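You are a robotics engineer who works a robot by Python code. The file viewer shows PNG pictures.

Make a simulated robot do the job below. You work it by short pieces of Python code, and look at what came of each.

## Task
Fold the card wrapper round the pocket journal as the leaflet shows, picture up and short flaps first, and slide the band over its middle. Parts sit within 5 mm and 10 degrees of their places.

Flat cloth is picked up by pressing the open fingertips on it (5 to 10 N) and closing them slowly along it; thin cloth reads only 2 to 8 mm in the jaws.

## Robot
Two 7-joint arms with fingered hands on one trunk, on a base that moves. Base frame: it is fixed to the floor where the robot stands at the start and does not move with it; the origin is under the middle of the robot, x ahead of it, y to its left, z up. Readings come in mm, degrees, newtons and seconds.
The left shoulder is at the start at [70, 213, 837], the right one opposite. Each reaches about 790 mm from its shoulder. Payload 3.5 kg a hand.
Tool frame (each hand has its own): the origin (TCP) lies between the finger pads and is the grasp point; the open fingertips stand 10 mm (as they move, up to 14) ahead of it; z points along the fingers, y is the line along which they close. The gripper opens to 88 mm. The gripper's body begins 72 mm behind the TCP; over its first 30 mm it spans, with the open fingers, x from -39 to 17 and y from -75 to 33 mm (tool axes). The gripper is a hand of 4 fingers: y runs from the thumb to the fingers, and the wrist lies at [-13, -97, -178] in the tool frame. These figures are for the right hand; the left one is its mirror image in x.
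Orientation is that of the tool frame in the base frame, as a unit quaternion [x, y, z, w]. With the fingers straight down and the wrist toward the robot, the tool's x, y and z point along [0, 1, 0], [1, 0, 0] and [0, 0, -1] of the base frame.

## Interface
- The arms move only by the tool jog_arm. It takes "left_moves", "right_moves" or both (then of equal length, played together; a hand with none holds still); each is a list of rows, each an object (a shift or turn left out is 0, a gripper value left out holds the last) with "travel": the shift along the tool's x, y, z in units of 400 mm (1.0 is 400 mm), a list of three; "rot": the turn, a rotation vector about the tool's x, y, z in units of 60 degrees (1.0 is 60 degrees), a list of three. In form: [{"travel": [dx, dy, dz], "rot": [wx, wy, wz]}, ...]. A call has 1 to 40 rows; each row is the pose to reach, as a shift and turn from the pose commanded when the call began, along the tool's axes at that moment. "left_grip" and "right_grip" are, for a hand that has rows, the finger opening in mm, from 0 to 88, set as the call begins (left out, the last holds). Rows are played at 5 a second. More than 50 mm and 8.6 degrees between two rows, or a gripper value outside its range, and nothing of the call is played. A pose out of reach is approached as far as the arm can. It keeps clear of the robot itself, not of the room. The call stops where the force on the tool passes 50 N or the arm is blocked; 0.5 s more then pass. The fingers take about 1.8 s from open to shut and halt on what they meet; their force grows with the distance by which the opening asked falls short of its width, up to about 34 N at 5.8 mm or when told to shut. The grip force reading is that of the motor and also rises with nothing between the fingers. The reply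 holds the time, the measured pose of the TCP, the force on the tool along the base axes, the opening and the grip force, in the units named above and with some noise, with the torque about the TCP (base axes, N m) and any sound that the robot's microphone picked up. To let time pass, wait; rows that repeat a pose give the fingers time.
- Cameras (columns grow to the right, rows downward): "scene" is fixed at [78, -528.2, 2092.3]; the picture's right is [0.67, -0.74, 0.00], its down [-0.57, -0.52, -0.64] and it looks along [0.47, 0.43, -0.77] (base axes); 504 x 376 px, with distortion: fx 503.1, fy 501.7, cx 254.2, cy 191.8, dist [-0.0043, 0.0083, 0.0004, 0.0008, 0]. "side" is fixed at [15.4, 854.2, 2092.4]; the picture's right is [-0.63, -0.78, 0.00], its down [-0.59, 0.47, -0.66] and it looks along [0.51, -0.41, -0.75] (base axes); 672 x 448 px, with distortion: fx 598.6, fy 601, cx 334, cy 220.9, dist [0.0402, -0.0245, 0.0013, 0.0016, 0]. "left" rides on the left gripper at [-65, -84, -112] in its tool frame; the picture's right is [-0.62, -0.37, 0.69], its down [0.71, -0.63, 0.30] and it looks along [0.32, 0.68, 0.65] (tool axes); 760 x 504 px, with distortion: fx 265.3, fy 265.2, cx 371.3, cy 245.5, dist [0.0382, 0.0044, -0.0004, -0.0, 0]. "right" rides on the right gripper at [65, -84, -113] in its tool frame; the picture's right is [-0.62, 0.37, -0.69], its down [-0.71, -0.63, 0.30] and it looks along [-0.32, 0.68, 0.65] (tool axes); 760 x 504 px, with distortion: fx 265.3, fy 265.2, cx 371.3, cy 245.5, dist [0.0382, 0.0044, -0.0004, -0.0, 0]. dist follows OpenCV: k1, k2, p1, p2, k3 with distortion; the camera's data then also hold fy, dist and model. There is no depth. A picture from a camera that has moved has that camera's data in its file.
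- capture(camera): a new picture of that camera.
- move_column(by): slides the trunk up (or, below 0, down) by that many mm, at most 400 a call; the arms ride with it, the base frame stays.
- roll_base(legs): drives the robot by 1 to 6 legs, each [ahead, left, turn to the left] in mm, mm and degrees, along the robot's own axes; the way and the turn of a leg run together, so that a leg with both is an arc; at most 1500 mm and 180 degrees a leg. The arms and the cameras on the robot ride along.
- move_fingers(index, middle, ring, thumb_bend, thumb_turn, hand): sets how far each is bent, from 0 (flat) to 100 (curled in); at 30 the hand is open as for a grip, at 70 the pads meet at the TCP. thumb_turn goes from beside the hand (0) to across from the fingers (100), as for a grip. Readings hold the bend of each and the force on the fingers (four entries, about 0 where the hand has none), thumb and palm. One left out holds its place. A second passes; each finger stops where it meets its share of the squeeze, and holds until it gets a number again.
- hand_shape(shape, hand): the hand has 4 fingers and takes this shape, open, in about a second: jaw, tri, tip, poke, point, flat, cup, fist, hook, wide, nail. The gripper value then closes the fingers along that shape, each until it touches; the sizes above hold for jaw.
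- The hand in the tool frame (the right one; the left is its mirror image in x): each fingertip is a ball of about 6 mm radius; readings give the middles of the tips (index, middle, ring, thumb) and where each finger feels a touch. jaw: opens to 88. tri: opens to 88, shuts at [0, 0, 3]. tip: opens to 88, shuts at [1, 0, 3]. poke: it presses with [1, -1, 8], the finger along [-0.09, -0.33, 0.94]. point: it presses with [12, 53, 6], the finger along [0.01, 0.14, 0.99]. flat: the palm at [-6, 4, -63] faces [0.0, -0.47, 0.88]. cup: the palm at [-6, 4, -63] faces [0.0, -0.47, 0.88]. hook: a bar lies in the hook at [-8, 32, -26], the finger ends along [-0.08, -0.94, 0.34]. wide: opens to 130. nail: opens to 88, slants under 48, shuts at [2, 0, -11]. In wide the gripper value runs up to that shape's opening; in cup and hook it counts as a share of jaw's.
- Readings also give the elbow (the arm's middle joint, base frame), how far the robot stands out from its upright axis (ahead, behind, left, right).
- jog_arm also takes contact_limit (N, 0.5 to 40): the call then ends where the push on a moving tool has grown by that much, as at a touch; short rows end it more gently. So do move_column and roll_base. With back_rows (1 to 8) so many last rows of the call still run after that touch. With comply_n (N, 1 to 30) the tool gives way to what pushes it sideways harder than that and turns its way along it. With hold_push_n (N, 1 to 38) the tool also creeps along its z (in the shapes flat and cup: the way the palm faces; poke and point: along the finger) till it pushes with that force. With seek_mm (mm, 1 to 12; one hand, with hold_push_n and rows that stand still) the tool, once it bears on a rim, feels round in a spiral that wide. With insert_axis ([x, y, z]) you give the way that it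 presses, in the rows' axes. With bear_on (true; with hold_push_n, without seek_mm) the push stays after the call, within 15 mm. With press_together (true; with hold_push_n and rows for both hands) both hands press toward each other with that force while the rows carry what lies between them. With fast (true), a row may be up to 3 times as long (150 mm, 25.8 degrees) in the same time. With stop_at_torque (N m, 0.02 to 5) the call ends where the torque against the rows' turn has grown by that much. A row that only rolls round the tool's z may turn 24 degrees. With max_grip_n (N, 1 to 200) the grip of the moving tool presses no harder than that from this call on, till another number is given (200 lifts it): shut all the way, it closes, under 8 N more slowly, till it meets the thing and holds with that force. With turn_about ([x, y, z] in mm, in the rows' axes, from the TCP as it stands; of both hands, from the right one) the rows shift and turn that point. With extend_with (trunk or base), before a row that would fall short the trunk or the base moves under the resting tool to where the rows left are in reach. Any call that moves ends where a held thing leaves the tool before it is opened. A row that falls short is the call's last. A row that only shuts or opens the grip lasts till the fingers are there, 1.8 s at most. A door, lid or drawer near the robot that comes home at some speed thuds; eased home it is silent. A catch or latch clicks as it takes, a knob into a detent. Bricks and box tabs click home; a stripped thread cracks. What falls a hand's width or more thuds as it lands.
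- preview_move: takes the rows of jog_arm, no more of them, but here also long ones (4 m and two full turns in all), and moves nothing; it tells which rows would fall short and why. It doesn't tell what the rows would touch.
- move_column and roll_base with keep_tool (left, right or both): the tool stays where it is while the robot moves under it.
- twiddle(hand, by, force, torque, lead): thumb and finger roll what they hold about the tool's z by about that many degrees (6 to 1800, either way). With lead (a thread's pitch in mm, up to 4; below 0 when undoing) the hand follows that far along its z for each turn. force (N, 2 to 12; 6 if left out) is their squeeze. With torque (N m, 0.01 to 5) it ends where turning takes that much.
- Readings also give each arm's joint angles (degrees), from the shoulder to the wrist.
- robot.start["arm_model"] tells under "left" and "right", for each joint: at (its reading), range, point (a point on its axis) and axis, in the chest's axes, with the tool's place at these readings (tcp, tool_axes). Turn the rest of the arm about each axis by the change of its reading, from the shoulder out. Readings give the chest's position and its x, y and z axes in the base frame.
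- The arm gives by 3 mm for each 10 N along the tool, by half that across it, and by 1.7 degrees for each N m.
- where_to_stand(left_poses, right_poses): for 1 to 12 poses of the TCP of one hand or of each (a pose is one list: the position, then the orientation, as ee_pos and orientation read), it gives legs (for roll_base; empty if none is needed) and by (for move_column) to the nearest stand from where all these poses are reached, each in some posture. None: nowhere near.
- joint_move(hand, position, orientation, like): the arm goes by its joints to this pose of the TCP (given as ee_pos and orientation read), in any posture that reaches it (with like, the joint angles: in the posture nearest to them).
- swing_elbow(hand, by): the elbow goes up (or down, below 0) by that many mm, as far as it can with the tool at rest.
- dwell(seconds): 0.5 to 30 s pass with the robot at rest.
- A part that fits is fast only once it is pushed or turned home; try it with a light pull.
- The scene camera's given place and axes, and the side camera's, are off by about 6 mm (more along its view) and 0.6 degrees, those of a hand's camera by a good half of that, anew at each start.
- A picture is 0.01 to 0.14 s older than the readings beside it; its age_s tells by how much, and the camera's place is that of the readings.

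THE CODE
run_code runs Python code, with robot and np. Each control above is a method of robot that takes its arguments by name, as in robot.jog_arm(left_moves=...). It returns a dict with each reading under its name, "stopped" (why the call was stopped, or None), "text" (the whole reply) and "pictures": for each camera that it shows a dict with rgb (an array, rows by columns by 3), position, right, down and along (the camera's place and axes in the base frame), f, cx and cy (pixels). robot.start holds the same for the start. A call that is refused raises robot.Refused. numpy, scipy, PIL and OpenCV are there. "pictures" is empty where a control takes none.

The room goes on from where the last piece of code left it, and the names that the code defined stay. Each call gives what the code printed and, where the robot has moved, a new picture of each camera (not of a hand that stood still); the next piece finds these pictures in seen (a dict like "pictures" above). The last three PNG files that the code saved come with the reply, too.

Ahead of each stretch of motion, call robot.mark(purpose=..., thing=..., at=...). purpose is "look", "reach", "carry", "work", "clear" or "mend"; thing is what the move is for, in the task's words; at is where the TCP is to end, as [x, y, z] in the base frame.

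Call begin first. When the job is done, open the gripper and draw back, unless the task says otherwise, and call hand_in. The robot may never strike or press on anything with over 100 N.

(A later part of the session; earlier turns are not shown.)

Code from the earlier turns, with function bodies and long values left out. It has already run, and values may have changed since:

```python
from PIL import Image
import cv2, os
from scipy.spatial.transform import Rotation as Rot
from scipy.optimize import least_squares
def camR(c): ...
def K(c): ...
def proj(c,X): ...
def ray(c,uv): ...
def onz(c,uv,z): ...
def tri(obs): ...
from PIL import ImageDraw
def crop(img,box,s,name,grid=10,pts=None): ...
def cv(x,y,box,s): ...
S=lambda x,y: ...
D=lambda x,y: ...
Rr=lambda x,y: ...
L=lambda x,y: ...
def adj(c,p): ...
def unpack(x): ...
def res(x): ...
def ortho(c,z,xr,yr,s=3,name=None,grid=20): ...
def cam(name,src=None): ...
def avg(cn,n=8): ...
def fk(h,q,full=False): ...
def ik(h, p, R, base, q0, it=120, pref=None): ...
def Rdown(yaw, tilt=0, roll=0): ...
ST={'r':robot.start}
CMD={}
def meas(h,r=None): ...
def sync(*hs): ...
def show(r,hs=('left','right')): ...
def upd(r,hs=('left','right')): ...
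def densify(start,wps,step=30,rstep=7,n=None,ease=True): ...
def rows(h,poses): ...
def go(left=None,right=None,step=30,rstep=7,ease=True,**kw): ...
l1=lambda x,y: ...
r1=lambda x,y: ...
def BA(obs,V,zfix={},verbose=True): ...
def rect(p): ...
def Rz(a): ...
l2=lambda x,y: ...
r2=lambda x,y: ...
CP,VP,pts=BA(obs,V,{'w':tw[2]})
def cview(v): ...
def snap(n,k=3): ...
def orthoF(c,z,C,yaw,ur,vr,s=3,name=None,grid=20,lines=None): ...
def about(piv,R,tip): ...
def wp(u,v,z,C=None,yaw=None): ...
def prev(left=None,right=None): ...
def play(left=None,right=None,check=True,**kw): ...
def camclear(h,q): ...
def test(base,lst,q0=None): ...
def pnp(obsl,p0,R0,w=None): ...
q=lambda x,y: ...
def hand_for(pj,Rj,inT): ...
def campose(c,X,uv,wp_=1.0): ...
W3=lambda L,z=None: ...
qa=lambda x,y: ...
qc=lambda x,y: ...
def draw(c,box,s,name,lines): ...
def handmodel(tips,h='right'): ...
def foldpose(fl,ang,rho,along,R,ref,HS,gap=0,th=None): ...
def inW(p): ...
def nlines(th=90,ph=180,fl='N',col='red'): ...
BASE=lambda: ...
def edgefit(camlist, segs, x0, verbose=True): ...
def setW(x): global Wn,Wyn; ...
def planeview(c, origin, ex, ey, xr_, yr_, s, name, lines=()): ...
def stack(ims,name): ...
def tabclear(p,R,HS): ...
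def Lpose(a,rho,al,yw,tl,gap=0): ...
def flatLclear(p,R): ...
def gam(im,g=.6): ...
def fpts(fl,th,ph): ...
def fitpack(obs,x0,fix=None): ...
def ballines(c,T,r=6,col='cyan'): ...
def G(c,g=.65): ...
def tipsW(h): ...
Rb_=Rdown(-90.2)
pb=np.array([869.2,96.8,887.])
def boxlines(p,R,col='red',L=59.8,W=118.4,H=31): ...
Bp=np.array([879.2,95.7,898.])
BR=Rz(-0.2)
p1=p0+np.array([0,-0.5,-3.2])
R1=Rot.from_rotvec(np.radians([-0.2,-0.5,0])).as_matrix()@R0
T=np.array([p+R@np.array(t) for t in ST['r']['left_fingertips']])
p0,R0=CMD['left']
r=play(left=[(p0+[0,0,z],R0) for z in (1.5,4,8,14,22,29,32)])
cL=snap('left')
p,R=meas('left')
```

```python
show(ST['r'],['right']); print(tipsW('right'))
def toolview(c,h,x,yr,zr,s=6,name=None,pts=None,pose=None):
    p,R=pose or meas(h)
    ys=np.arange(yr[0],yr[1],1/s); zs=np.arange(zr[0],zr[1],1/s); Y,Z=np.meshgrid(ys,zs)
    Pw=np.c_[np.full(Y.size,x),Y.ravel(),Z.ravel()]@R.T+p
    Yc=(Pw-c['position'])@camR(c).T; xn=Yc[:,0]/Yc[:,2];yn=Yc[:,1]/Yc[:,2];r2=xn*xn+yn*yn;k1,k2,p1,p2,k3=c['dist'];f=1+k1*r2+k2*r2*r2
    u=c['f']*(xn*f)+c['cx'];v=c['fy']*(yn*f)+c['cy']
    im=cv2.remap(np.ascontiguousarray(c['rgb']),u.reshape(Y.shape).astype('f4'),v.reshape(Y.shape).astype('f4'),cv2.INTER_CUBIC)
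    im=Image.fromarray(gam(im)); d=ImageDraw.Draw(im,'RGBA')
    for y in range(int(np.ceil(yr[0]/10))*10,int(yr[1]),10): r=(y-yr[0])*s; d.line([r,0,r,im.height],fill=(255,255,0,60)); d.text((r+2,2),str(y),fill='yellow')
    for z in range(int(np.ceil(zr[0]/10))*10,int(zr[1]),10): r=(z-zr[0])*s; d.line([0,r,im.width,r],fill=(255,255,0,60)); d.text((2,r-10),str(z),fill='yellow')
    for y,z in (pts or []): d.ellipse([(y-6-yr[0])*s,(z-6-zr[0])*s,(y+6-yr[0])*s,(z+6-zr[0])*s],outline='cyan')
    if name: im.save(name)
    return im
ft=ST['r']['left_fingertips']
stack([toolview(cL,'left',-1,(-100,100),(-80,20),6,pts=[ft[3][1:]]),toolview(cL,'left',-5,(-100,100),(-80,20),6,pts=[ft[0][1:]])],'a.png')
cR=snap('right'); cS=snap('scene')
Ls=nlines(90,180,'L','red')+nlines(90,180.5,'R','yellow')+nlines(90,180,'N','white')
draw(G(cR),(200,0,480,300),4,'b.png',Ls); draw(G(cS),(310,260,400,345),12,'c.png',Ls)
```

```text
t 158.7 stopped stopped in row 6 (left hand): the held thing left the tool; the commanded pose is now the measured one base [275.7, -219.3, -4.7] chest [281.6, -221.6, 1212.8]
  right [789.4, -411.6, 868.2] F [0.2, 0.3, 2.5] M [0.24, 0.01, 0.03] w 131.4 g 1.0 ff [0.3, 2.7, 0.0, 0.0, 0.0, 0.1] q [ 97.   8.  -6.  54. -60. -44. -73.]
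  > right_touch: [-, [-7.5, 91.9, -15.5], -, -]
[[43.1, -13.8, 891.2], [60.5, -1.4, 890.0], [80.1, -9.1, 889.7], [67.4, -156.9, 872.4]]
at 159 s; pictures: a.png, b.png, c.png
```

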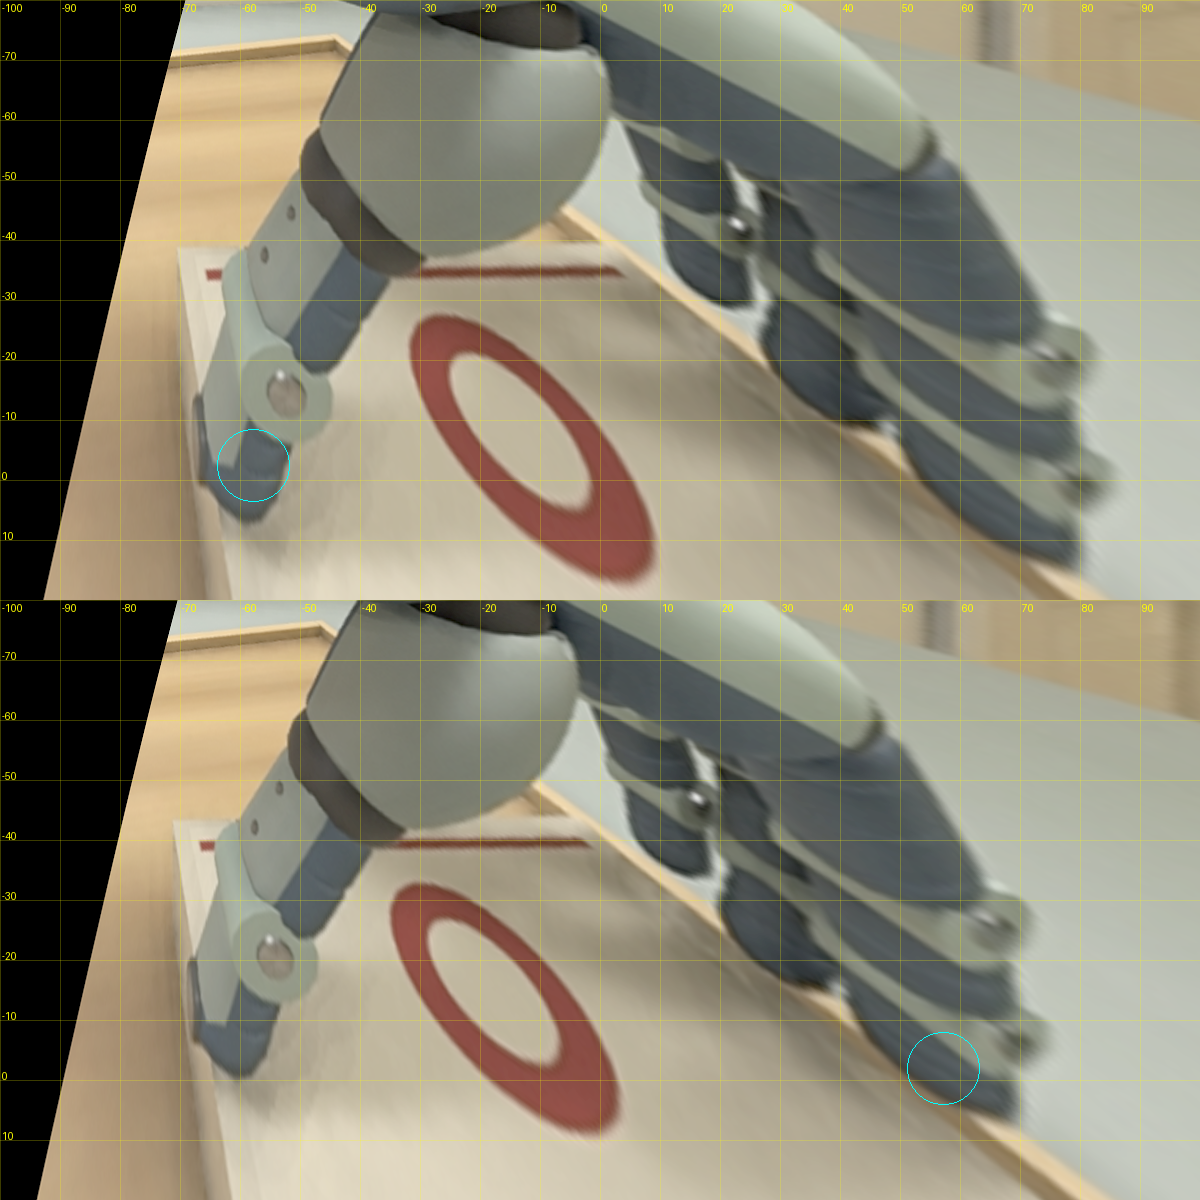

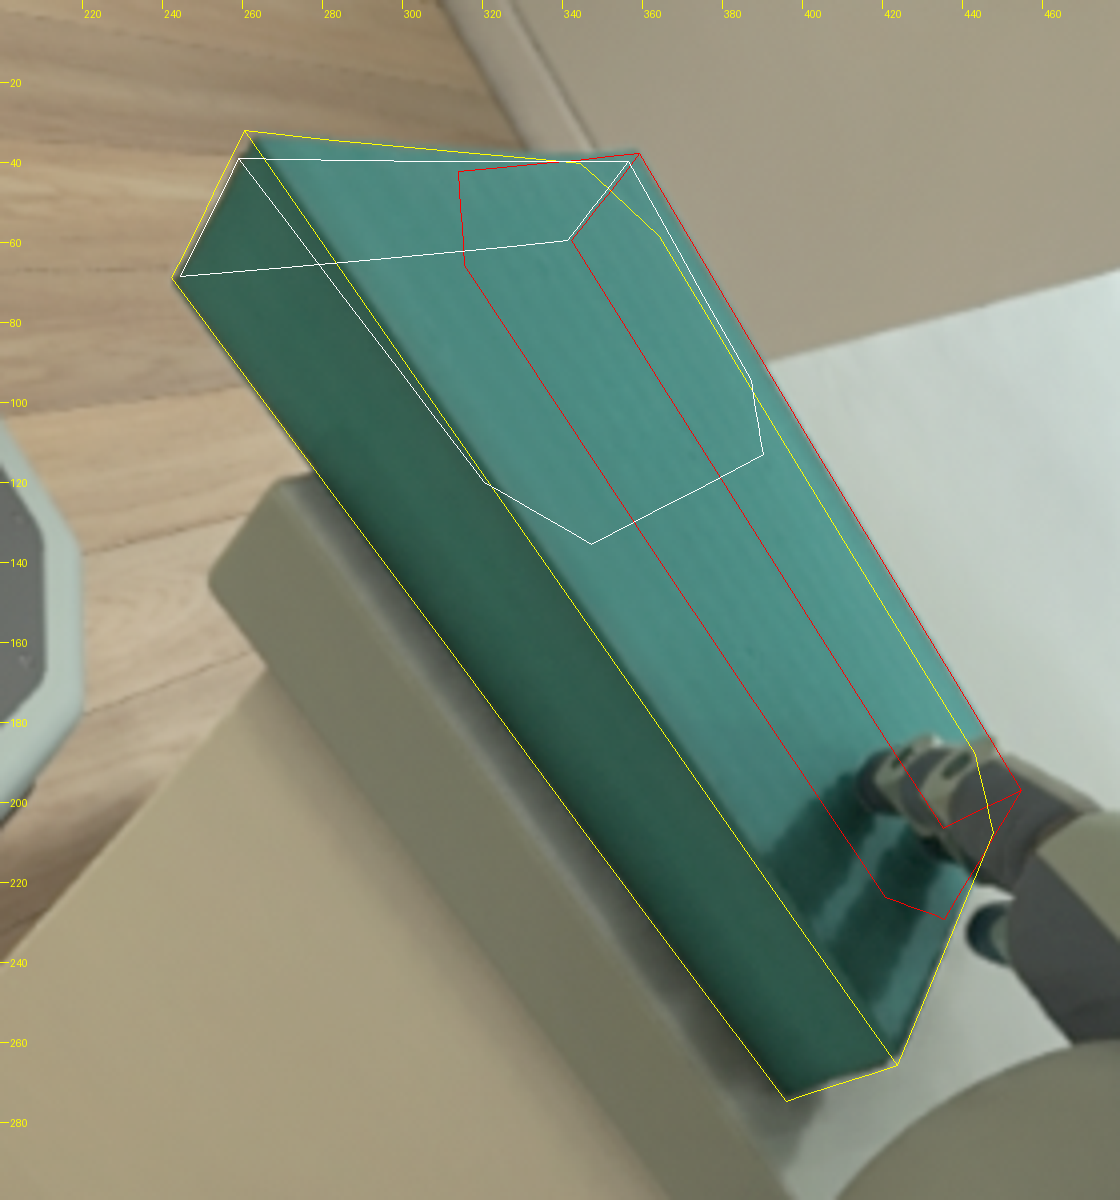

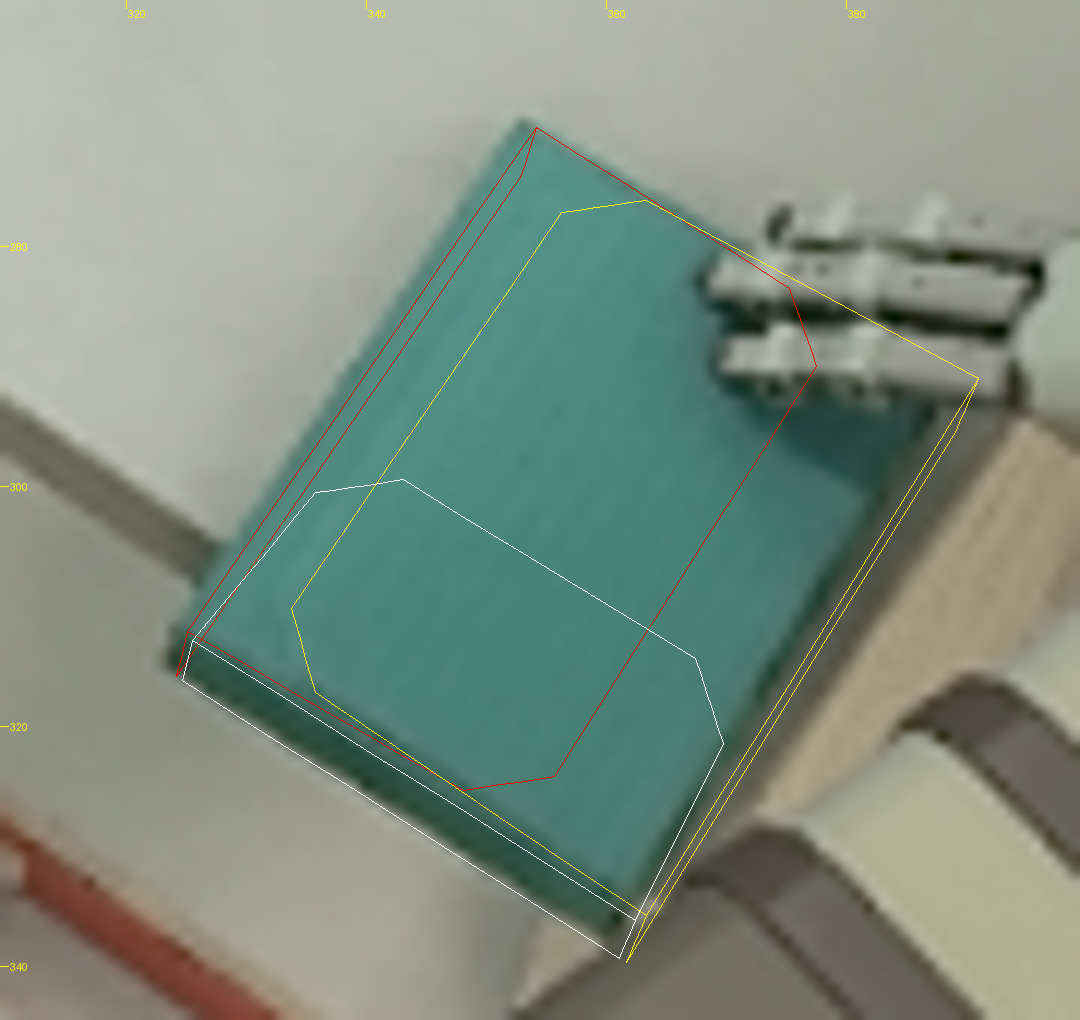

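```python
def bpts(L=59.8,W=118.4,H=31):
    return {k:np.array([a*L/2,b*W/2,c]) for k,(a,b,c) in dict(nlt=(-1,1,0),nrt=(-1,-1,0),flt=(1,1,0),frt=(1,-1,0),nlb=(-1,1,-H),nrb=(-1,-1,-H),flb=(1,1,-H),frb=(1,-1,-H)).items()}
BP=bpts()
b=(290,180)
ob=dict(nlt=cv(833,823,b,4),nrt=cv(350,126,b,4),flt=cv(417,1114,b,4),nlb=cv(938,818,b,4),nrb=cv(460,192,b,4))
def f(x): return np.concatenate([proj(cL,Rz(x[2])@BP[k]+[x[0],x[1],x[3]])[0]-uv for k,uv in ob.items()])
s=least_squares(f,[879,97,0,898]); print(s.x.round(2),s.fun.round(1))
Bp=np.array([s.x[0],s.x[1],s.x[3]]); BR=Rz(s.x[2])
draw(G(cL,.8),(290,180,540,480),4,'a.png',boxlines(Bp,BR))
print(ST['r']['text'])
```

```text
[878.3 100.8  -0.3 897.7] [-0.4  0.4  0.1  0.5 -0.1  0.1  0.4 -0.7  0.2 -0.4]
clock: 158.7
left_ee_pos: [869.8, 96.6, 903.1]
left_orientation: [1.0, -0.003, 0.0, -0.003]
left_contact_force: [-0.2, -0.6, 0.5]
left_moment: [0.02, 0.0, -0.02]
left_width: 105.6
left_grasp_force: 5.0
left_shape: wide
left_bend: [25.0, 25.0, 24.0, 4.0, 100.0]
left_finger forces: [0.0, 0.0, 0.1, 0.1, 0.0, 0.0]
left_fingertips: [[-4.9, 57.3, -1.9], [9.2, 57.0, -1.2], [23.5, 58.6, -3.9], [-0.6, -57.8, -2.5]]
left_joint angles: [93.7, 37.4, 22.7, 38.6, -23.3, -71.5, -96.4]
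left_elbow: [618.5, 135.7, 1203.1]
right_ee_pos: [789.4, -411.6, 868.2]
right_orientation: [-0.106, 0.994, 0.008, -0.002]
right_contact_force: [0.2, 0.3, 2.5]
right_moment: [0.24, 0.01, 0.03]
right_width: 131.4
right_grasp_force: 1.0
right_shape: fingers
right_bend: [0.0, 0.0, 0.0, 8.0, 96.0]
right_finger forces: [0.3, 2.7, 0.0, 0.0, 0.0, 0.1]
right_fingertips: [[10.3, 81.1, -21.7], [-8.4, 91.5, -20.3], [-27.0, 81.7, -20.2], [2.0, -64.1, -5.2]]
right_touch: [-, [-7.5, 91.9, -15.5], -, -]
right_joint angles: [97.0, 8.0, -6.2, 53.8, -60.2, -44.0, -72.8]
right_elbow: [618.6, -505.1, 1220.2]
left joints allow a turn about the tool's z of: [10.0, -190.0]
trunk travel left (down, up): [-776.0, 64.0]
robot x, y, heading: [275.7, -219.3, -4.7]
stands out: [624.0, 265.0, 521.0, 345.0]
chest position: [281.6, -221.6, 1212.8]
chest axes: [[0.9965, -0.0835, -0.004], [0.0835, 0.9965, -0.0009], [0.0041, 0.0006, 1.0]]
stopped in row 6 (left hand): the held thing left the tool; the commanded pose is now the measured one
at 159 s; pictures: a.png
```

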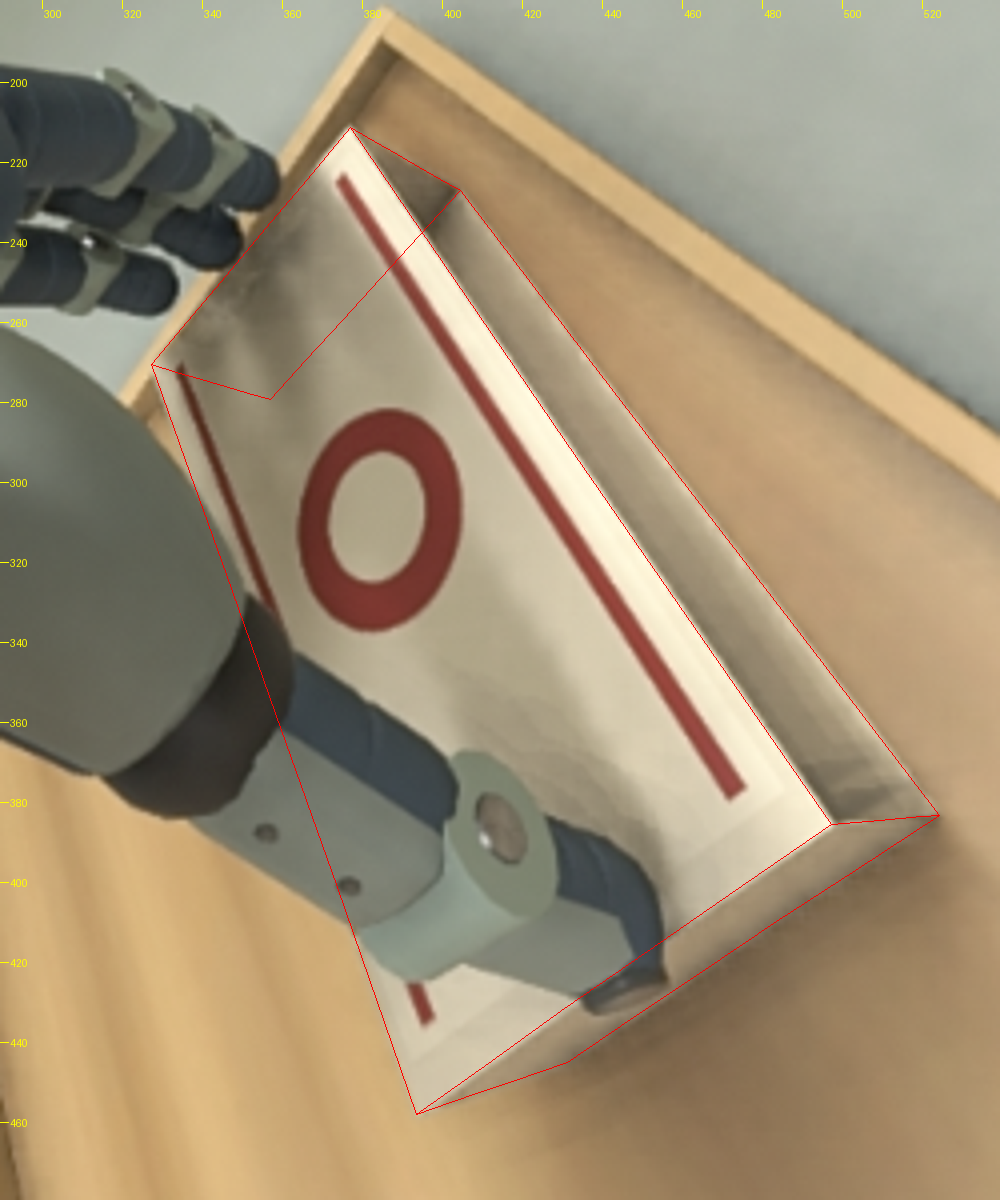

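```python
sync('left','right')
q0,Q0=CMD['right']; p0,R0=CMD['left']
q1=q0+[0,-1.0,-5.0]
p1=np.array([869.0,101.6,883.0]); R1=Rdown(-90.3,0.9)
robot.mark(purpose='mend',thing='band',at=p1.round().tolist())
ps=[(p0,R0)]*2+densify((p0,R0),[(p0*[0,0,1]+p1*[1,1,0]+[0,0,-4],R1),(p1,R1)],n=6)+[(p1,R1)]
qs=densify((q0,Q0),[(q1,Q0)],n=3)+[(q1,Q0)]*6
r=play(left=ps,right=qs,left_grip=130)
p,R=meas('left'); T=np.array([p+R@np.array(t) for t in ST['r']['left_fingertips']]); print(T.round(1))
print(np.degrees(Rot.from_matrix(R@Rb_.T).as_rotvec()).round(2))
cL=snap('left')
draw(G(cL,.8),(240,160,560,504),3.2,'a.png',boxlines(Bp,BR)+ballines(cL,T))
toolview(cL,'left',-1,(-100,-20),(-70,20),8,'b.png',pts=[r['left_fingertips'][3][1:]])
```

```text
t 161.4 stopped None base [275.7, -219.3, -4.7] chest [281.0, -219.6, 1211.6]
  left [868.4, 101.9, 883.7] F [-0.3, -0.6, 1.0] M [0.05, -0.02, 0.0] w 129.6 g 0.1 ff [0.0, 0.0, 0.0, 0.1, 0.5, 0.1] q [ 87.  37.  28.  32. -22. -74. -99.]
  right [789.4, -412.9, 865.2] F [1.0, -0.7, 6.1] M [0.58, 0.11, 0.0] w 132.5 g 3.8 ff [1.5, 4.9, 0.1, 0.1, 0.1, 0.0] q [ 96.   9.  -6.  53. -60. -44. -73.]
  > left_touch: [-, -, -, [-0.5, -57.3, -13.9]]
  > right_touch: [[10.4, 81.8, -17.6], [-9.7, 92.7, -16.7], -, -]
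[[862.8  32.6 896.1]
 [877.4  30.4 896.4]
 [891.   31.2 898.7]
 [868.9 173.1 895.9]]
[-0.8  0.  -0. ]
at 161 s; pictures: scene, left, side, a.png, b.png
```

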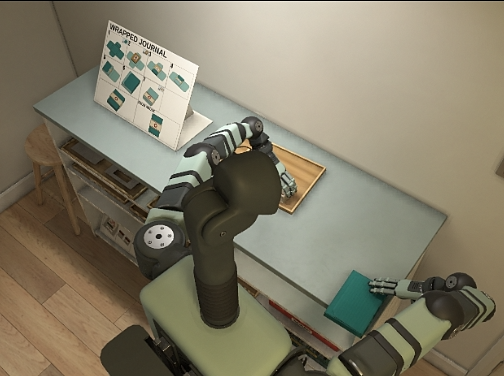

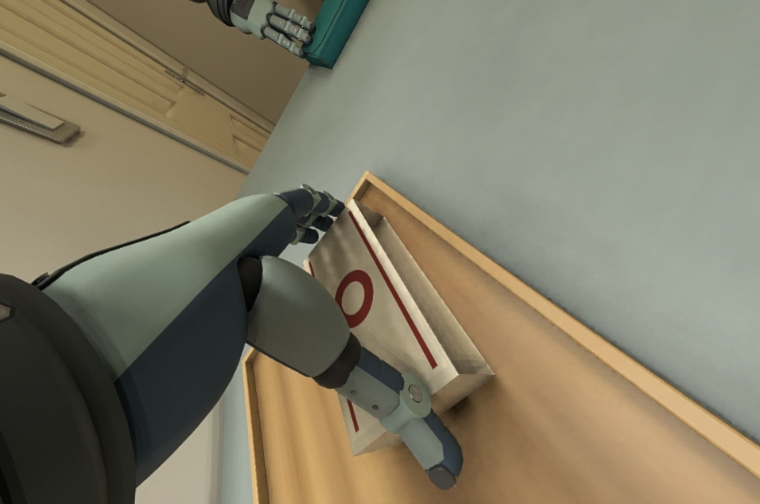

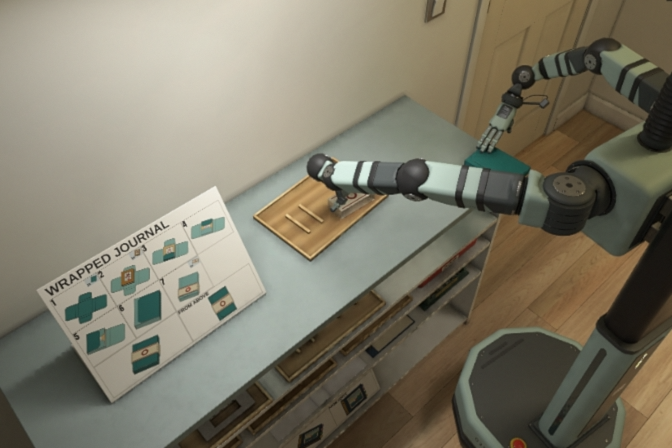

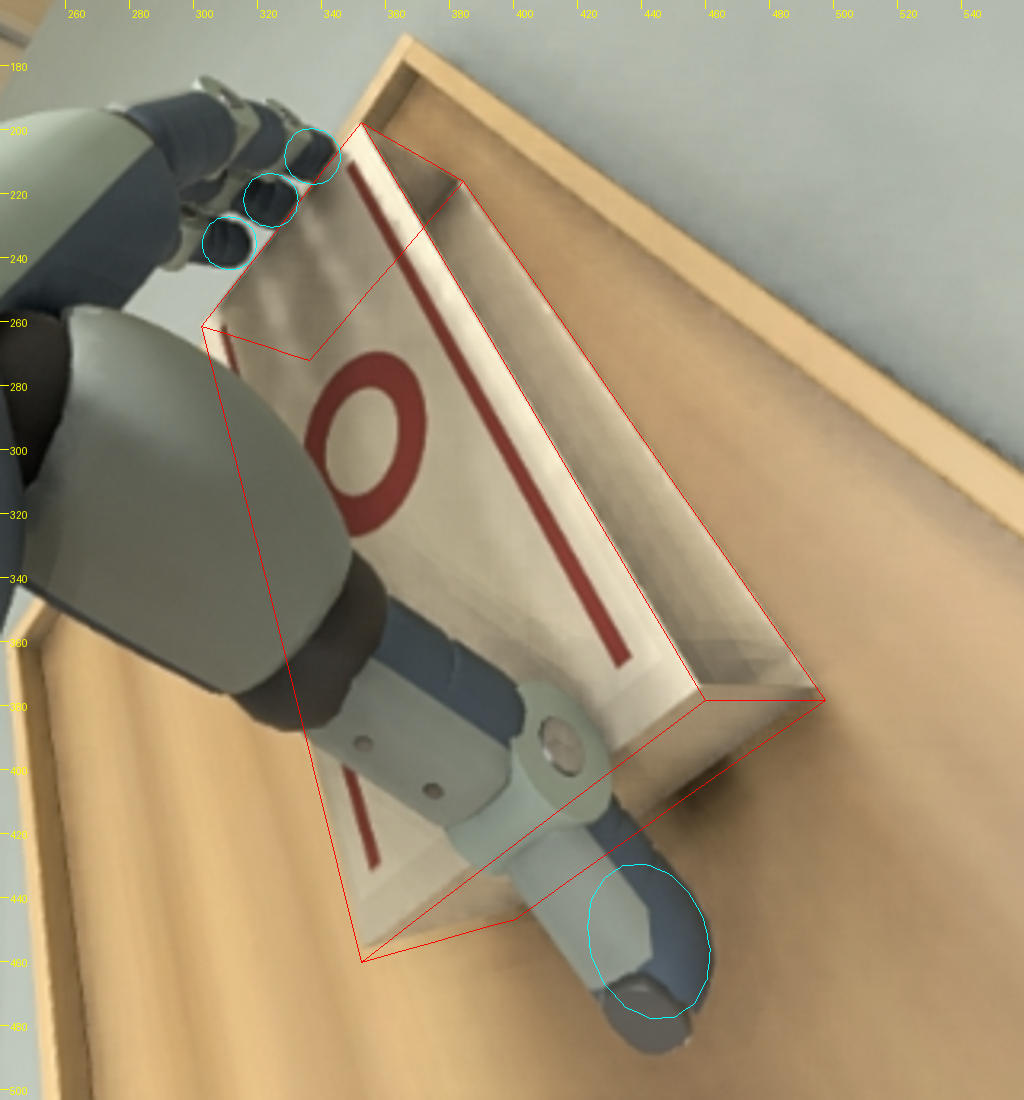

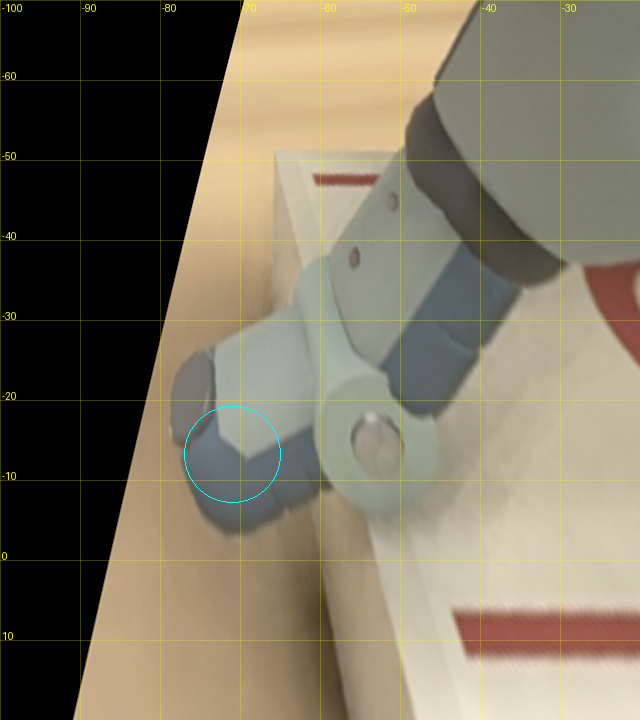

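```python
cR=snap('right')
im=toolview(cR,'right',2,(-100,-20),(-70,20),8,'b.png',pts=[ST['r']['right_fingertips'][3][1:]])
print(ST['r']['left_bend'])
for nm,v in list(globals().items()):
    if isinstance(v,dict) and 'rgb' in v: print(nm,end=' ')
print(); print({k:(type(v)) for k,v in robot.start.items() if 'finger' in k or 'bend' in k or 'shape' in k}); print(robot.start.get('left_fingertips'),robot.start.get('left_bend'))
```

```text
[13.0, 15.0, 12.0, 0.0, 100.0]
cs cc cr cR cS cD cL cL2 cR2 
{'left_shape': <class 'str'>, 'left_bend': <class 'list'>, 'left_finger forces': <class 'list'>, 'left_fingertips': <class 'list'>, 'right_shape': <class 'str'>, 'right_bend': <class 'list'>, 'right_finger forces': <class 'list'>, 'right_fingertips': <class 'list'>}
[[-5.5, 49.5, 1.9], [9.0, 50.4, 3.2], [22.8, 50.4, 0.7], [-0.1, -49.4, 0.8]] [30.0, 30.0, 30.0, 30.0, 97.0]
at 161 s; pictures: b.png
```

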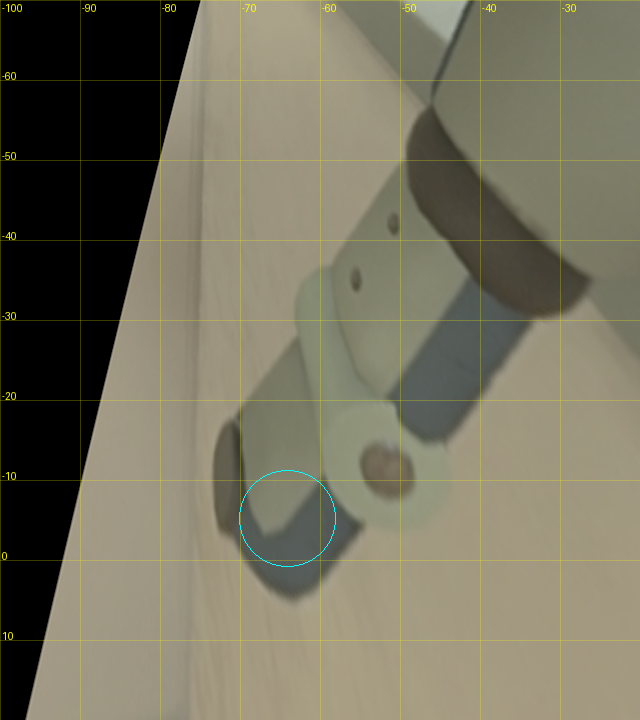

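```python
p0,R0=CMD['left']
p1=p0+[0,-1.0,3.6]; R1=Rdown(-90.3,-4.0)
r=go(left=[(p1,R1)],step=5,rstep=2.5)
def tipsB():
    p,R=meas('left'); T=np.array([p+R@np.array(t) for t in ST['r']['left_fingertips']]); print('tips',T.round(1).tolist(),ST['r']['left_fingertips'],'bend',ST['r']['left_bend']); return T
tipsB()
r=upd(robot.move_fingers(hand='left',thumb_bend=10,thumb_turn=100),['left']); T=tipsB()
cL=snap('left')
draw(G(cL,.8),(240,160,560,504),3.2,'a.png',boxlines(Bp,BR)+ballines(cL,T))
toolview(cL,'left',-1,(-100,-20),(-70,20),8,'b.png',pts=[r['left_fingertips'][3][1:]])
```

```text
t 162.6 stopped None base [275.7, -219.3, -4.7] chest [281.1, -219.6, 1211.6]
  left [867.8, 100.6, 887.9] F [-0.2, -0.9, -0.2] M [-0.05, -0.01, -0.02] w 129.3 g 0.0 ff [0.1, 0.1, 0.0, 0.1, 0.0, 0.0] q [ 94.  36.  18.  40. -24. -67. -96.]
  > right_touch: [[9.5, 81.8, -18.1], [-8.5, 93.3, -17.1], -, -]
tips [[862.1, 30.5, 894.3], [876.6, 28.3, 894.4], [890.2, 28.8, 896.8], [868.4, 170.5, 906.2]] [[-5.3, 69.5, -11.4], [9.3, 71.6, -11.7], [22.9, 70.8, -14.0], [0.2, -71.0, -13.2]] bend [13.0, 15.0, 12.0, 0.0, 100.0]
t 163.9 stopped None base [275.7, -219.3, -4.7] chest [281.0, -219.7, 1211.6]
  left [867.7, 100.9, 888.2] F [1.2, 0.4, 1.7] M [0.06, 0.05, -0.03] w 116.6 g 1.7 ff [1.1, 0.1, 0.0, 0.1, 2.1, 0.1] q [ 94.  36.  18.  40. -24. -67. -96.]
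  > left_touch: [[-6.0, 64.6, -13.9], -, -, [-2.7, -53.3, -4.2]]
  > right_touch: [[9.5, 82.1, -18.5], [-9.3, 93.0, -17.9], -, -]
tips [[861.1, 29.4, 894.9], [876.5, 28.6, 894.7], [890.1, 29.1, 897.1], [865.7, 161.2, 896.0]] [[-6.2, 70.9, -11.8], [9.3, 71.6, -11.7], [22.9, 70.8, -14.0], [-2.4, -60.7, -3.4]] bend [12.0, 15.0, 12.0, 21.0, 95.0]
at 164 s; pictures: scene, left, side, a.png, b.png
```

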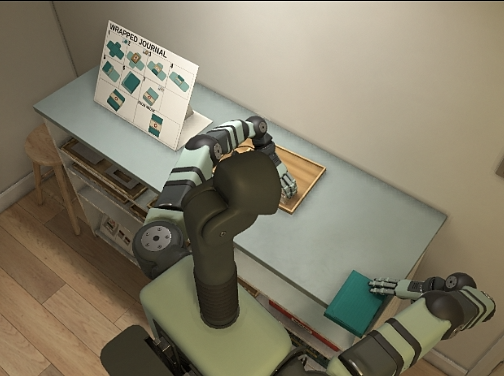

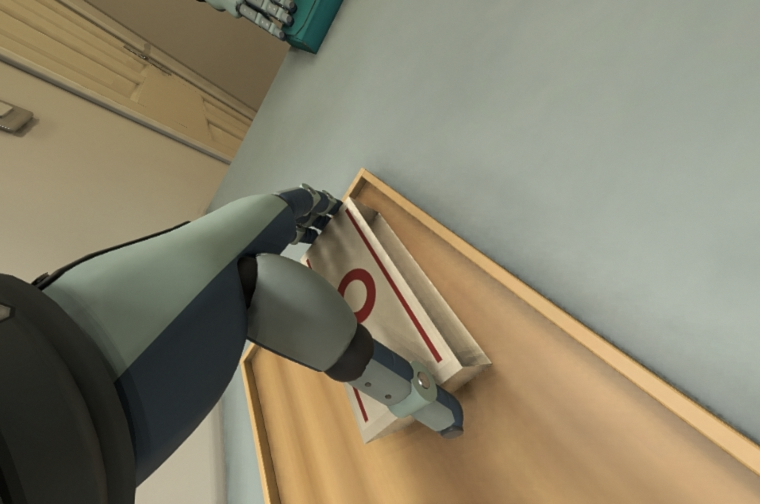

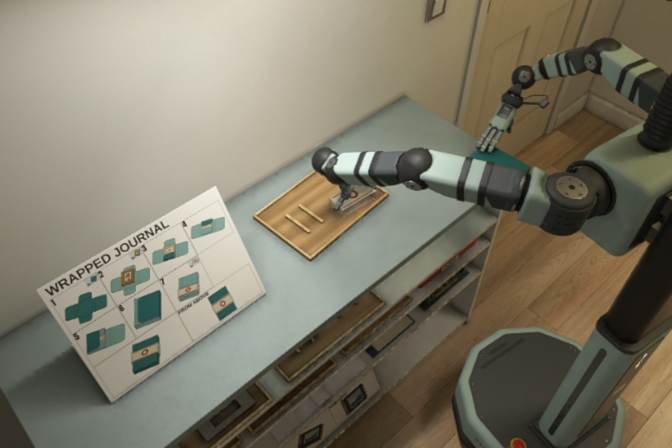

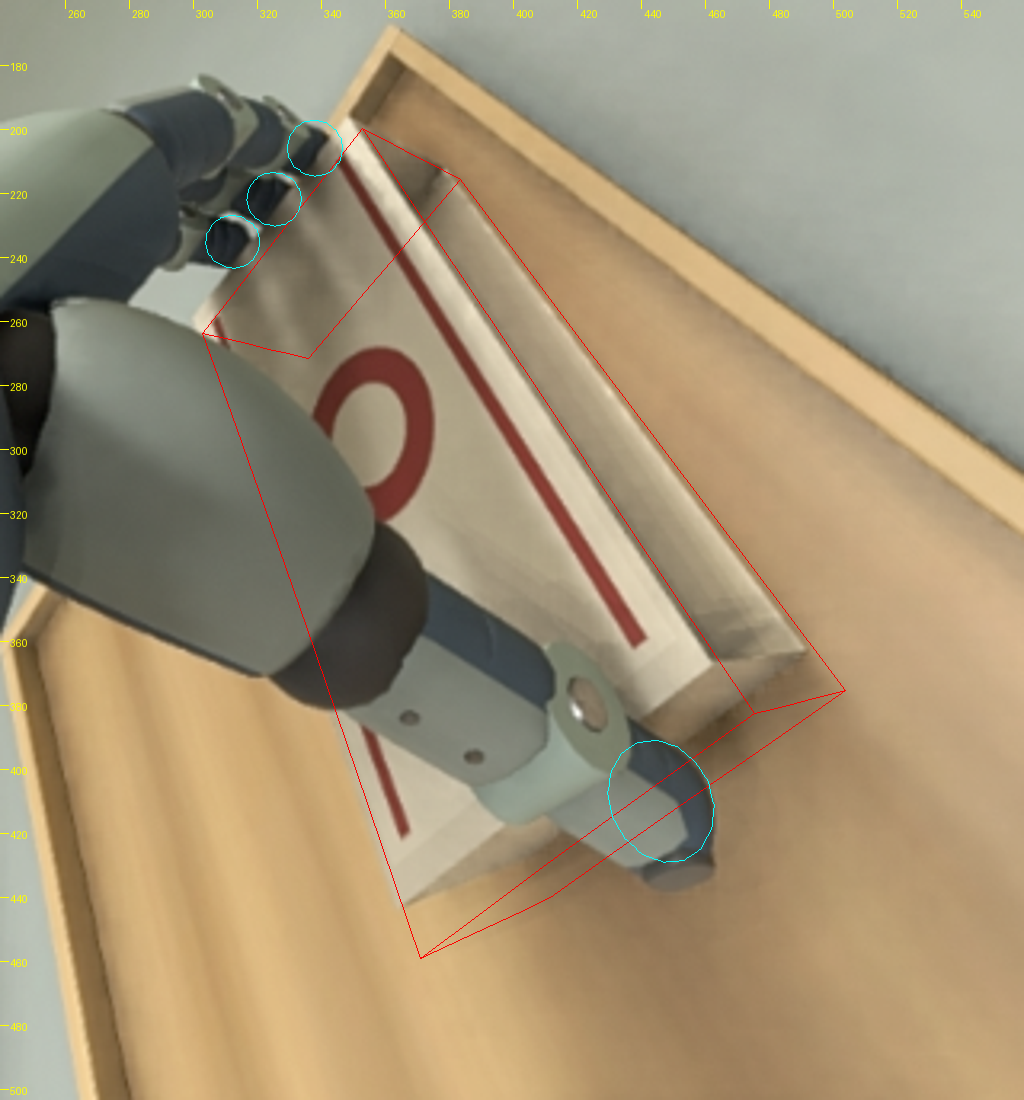

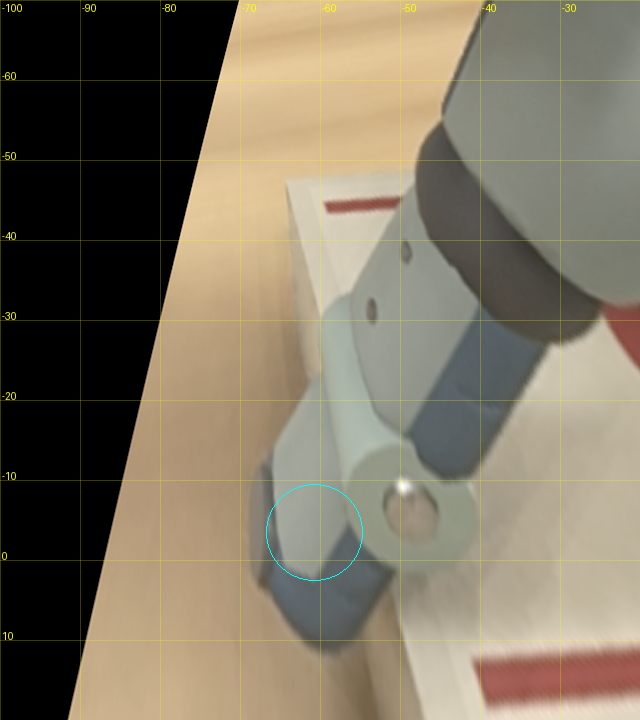

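```python
r=upd(robot.move_fingers(hand='left',thumb_bend=45),['left']); T=tipsB()
cL=snap('left')
draw(G(cL,.8),(240,160,560,504),3.2,'a.png',boxlines(Bp,BR)+ballines(cL,T))
toolview(cL,'left',r['left_fingertips'][3][0],(-100,-20),(-70,20),8,'b.png',pts=[r['left_fingertips'][3][1:]])
print(r['text'])
```

```text
t 165.0 stopped None base [275.7, -219.3, -4.7] chest [280.5, -219.7, 1211.6]
  left [868.2, 102.2, 890.6] F [0.1, 1.1, 4.1] M [0.26, 0.0, 0.0] w 115.0 g 7.3 ff [2.6, 1.7, 0.9, 0.0, 8.5, 0.0] q [ 95.  36.  17.  40. -24. -67. -96.]
  > left_touch: [[-6.4, 67.9, -13.5], [9.3, 67.7, -11.2], [23.2, 66.9, -13.7], [-4.0, -49.9, -4.0]]
  > right_touch: [[9.7, 81.4, -17.6], [-9.0, 93.0, -18.1], -, -]
tips [[862.1, 28.4, 899.2], [876.7, 29.6, 896.6], [890.8, 28.8, 899.5], [864.7, 159.7, 897.1]] [[-5.8, 72.9, -14.5], [8.8, 71.9, -11.8], [22.9, 72.4, -14.7], [-3.7, -57.8, -1.9]] bend [11.0, 14.0, 11.0, 15.0, 100.0]
clock: 165.0
left_ee_pos: [868.2, 102.2, 890.6]
left_orientation: [0.999, -0.002, 0.0, -0.04]
left_contact_force: [0.1, 1.1, 4.1]
left_mean force: [0.32, 1.13, 2.25]
left_moment: [0.26, 0.0, 0.0]
left_width: 115.0
left_grasp_force: 7.3
left_shape: fingers
left_bend: [11.0, 14.0, 11.0, 15.0, 100.0]
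left_finger forces: [2.6, 1.7, 0.9, 0.0, 8.5, 0.0]
left_fingertips: [[-5.8, 72.9, -14.5], [8.8, 71.9, -11.8], [22.9, 72.4, -14.7], [-3.7, -57.8, -1.9]]
left_touch: [[-6.4, 67.9, -13.5], [9.3, 67.7, -11.2], [23.2, 66.9, -13.7], [-4.0, -49.9, -4.0]]
left_joint angles: [94.6, 35.5, 17.1, 40.4, -23.7, -67.3, -96.3]
left_elbow: [623.2, 131.2, 1205.4]
right_ee_pos: [789.3, -413.0, 865.2]
right_orientation: [-0.105, 0.994, 0.011, 0.0]
right_contact_force: [-0.1, -0.3, 6.0]
right_mean force: [0.77, -0.69, 6.37]
right_moment: [0.59, 0.11, -0.03]
right_width: 132.9
right_grasp_force: 3.1
right_shape: fingers
right_bend: [0.0, 0.0, 0.0, 8.0, 96.0]
right_finger forces: [1.9, 4.5, 0.1, 0.0, 0.0, 0.0]
right_fingertips: [[10.4, 81.6, -21.5], [-8.6, 93.6, -21.4], [-27.0, 81.7, -20.2], [2.0, -64.1, -5.2]]
right_touch: [[9.7, 81.4, -17.6], [-9.0, 93.0, -18.1], -, -]
right_joint angles: [96.0, 8.5, -5.5, 52.7, -60.2, -44.5, -72.8]
right_elbow: [614.6, -508.7, 1215.8]
trunk travel left (down, up): [-776.0, 64.0]
robot x, y, heading: [275.7, -219.3, -4.7]
stands out: [623.0, 265.0, 513.0, 348.0]
chest position: [280.5, -219.7, 1211.6]
chest axes: [[0.9965, -0.0836, -0.0029], [0.0836, 0.9965, -0.0006], [0.003, 0.0004, 1.0]]
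at 165 s; pictures: scene, side, a.png, b.png
```

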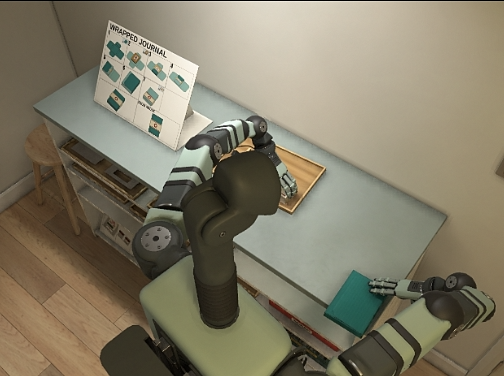

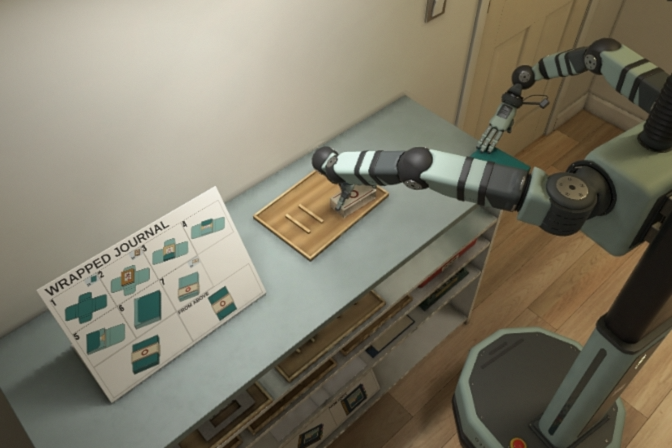

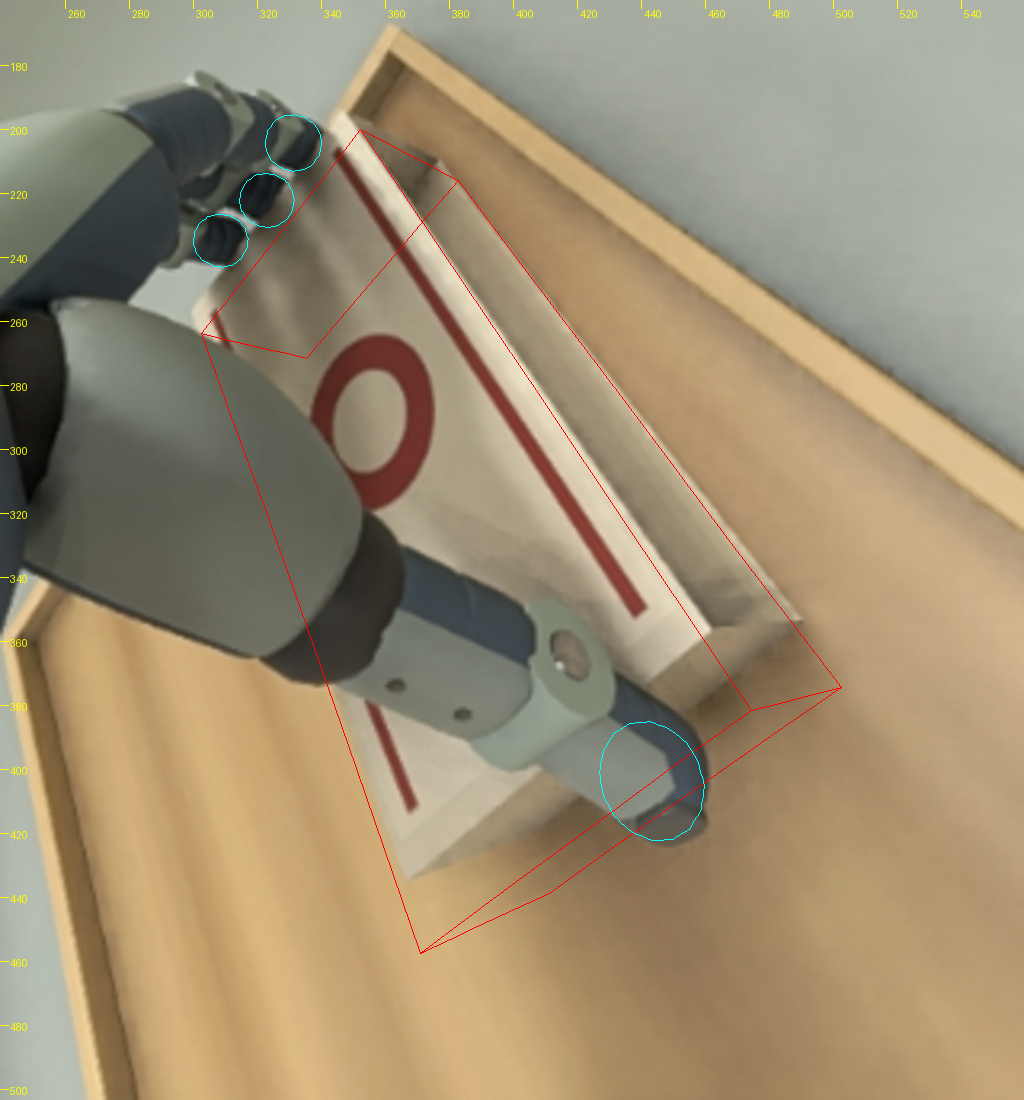

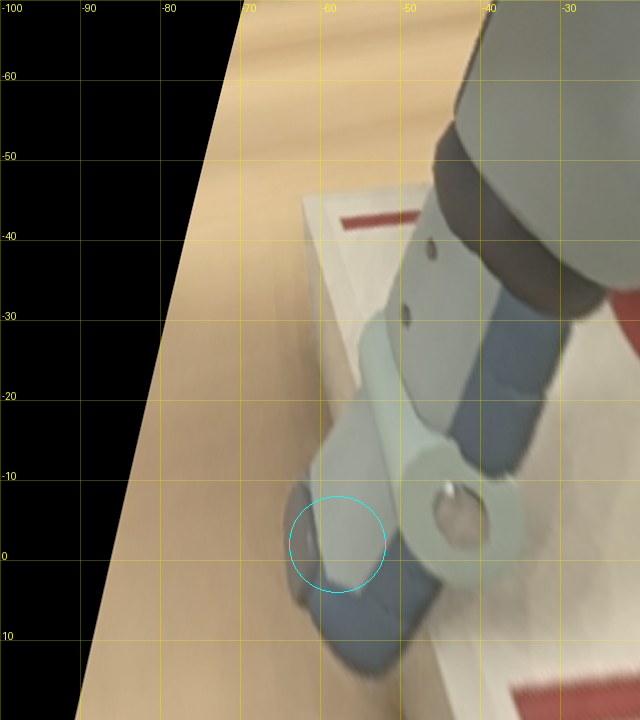

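```python
s0=robot.start; print(list(s0['pictures'].keys()), s0['left_width'])
c0=dict(s0['pictures']['left']); 
for k in ('position','right','down','along'): c0[k]=np.array(c0[k],float)
for k in ('dist','fy'):
    if k not in c0: c0[k]=cL[k]
c0=adj(c0,CP['left'])
im1=toolview(c0,'left',0,(-100,-10),(-70,30),7,None,pts=[s0['left_fingertips'][3][1:]],pose=meas('left',s0))
im2=Image.fromarray(gam(c0['rgb'],.8)).crop((240,160,560,504)).resize((640,688),Image.BICUBIC)
stack([im1,im2],'a.png')
```

```text
['scene', 'right', 'left', 'side'] 87.7
at 165 s; pictures: a.png
```

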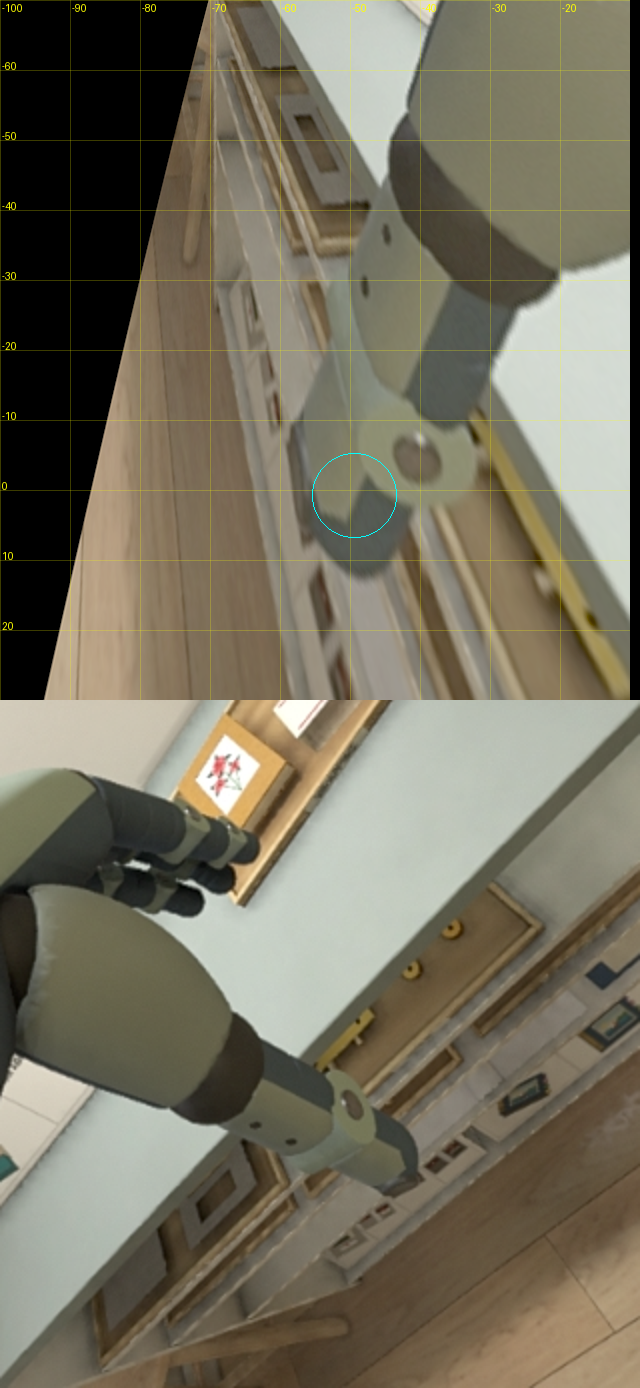

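```python
p0,R0=CMD['left']
try:
    r=play(left=[(p0,R0)]*2,left_grip=100,max_grip_n=8)
    T=tipsB(); print(r['left_shape'])
    cL=snap('left')
    draw(G(cL,.8),(240,160,560,504),3.2,'a.png',boxlines(Bp,BR)+ballines(cL,T))
    toolview(cL,'left',r['left_fingertips'][3][0],(-100,-20),(-70,20),8,'b.png',pts=[r['left_fingertips'][3][1:]])
except robot.Refused as e: print('refused',e)
```

```text
t 166.1 stopped None base [275.7, -219.4, -4.7] chest [281.0, -219.8, 1211.6]
  left [867.8, 99.9, 887.0] F [0.3, 0.5, 0.8] M [-0.02, 0.01, -0.03] w 124.7 g 5.4 ff [0.8, 0.2, 0.0, 0.1, 0.8, 0.0] q [ 94.  36.  18.  40. -24. -67. -96.]
  > left_touch: [[-5.1, 62.0, -13.3], -, -, [0.6, -56.0, -4.4]]
  > right_touch: [[9.9, 82.9, -18.8], [-8.9, 93.0, -17.7], -, -]
tips [[861.9, 31.3, 892.0], [876.3, 31.5, 892.2], [890.4, 29.2, 894.2], [868.3, 162.1, 897.6]] [[-5.6, 68.1, -9.9], [8.8, 67.8, -10.1], [22.9, 69.9, -12.3], [0.2, -62.8, -6.1]] bend [15.0, 17.0, 13.0, 2.0, 100.0]
wide
at 166 s; pictures: scene, left, side, a.png, b.png
```

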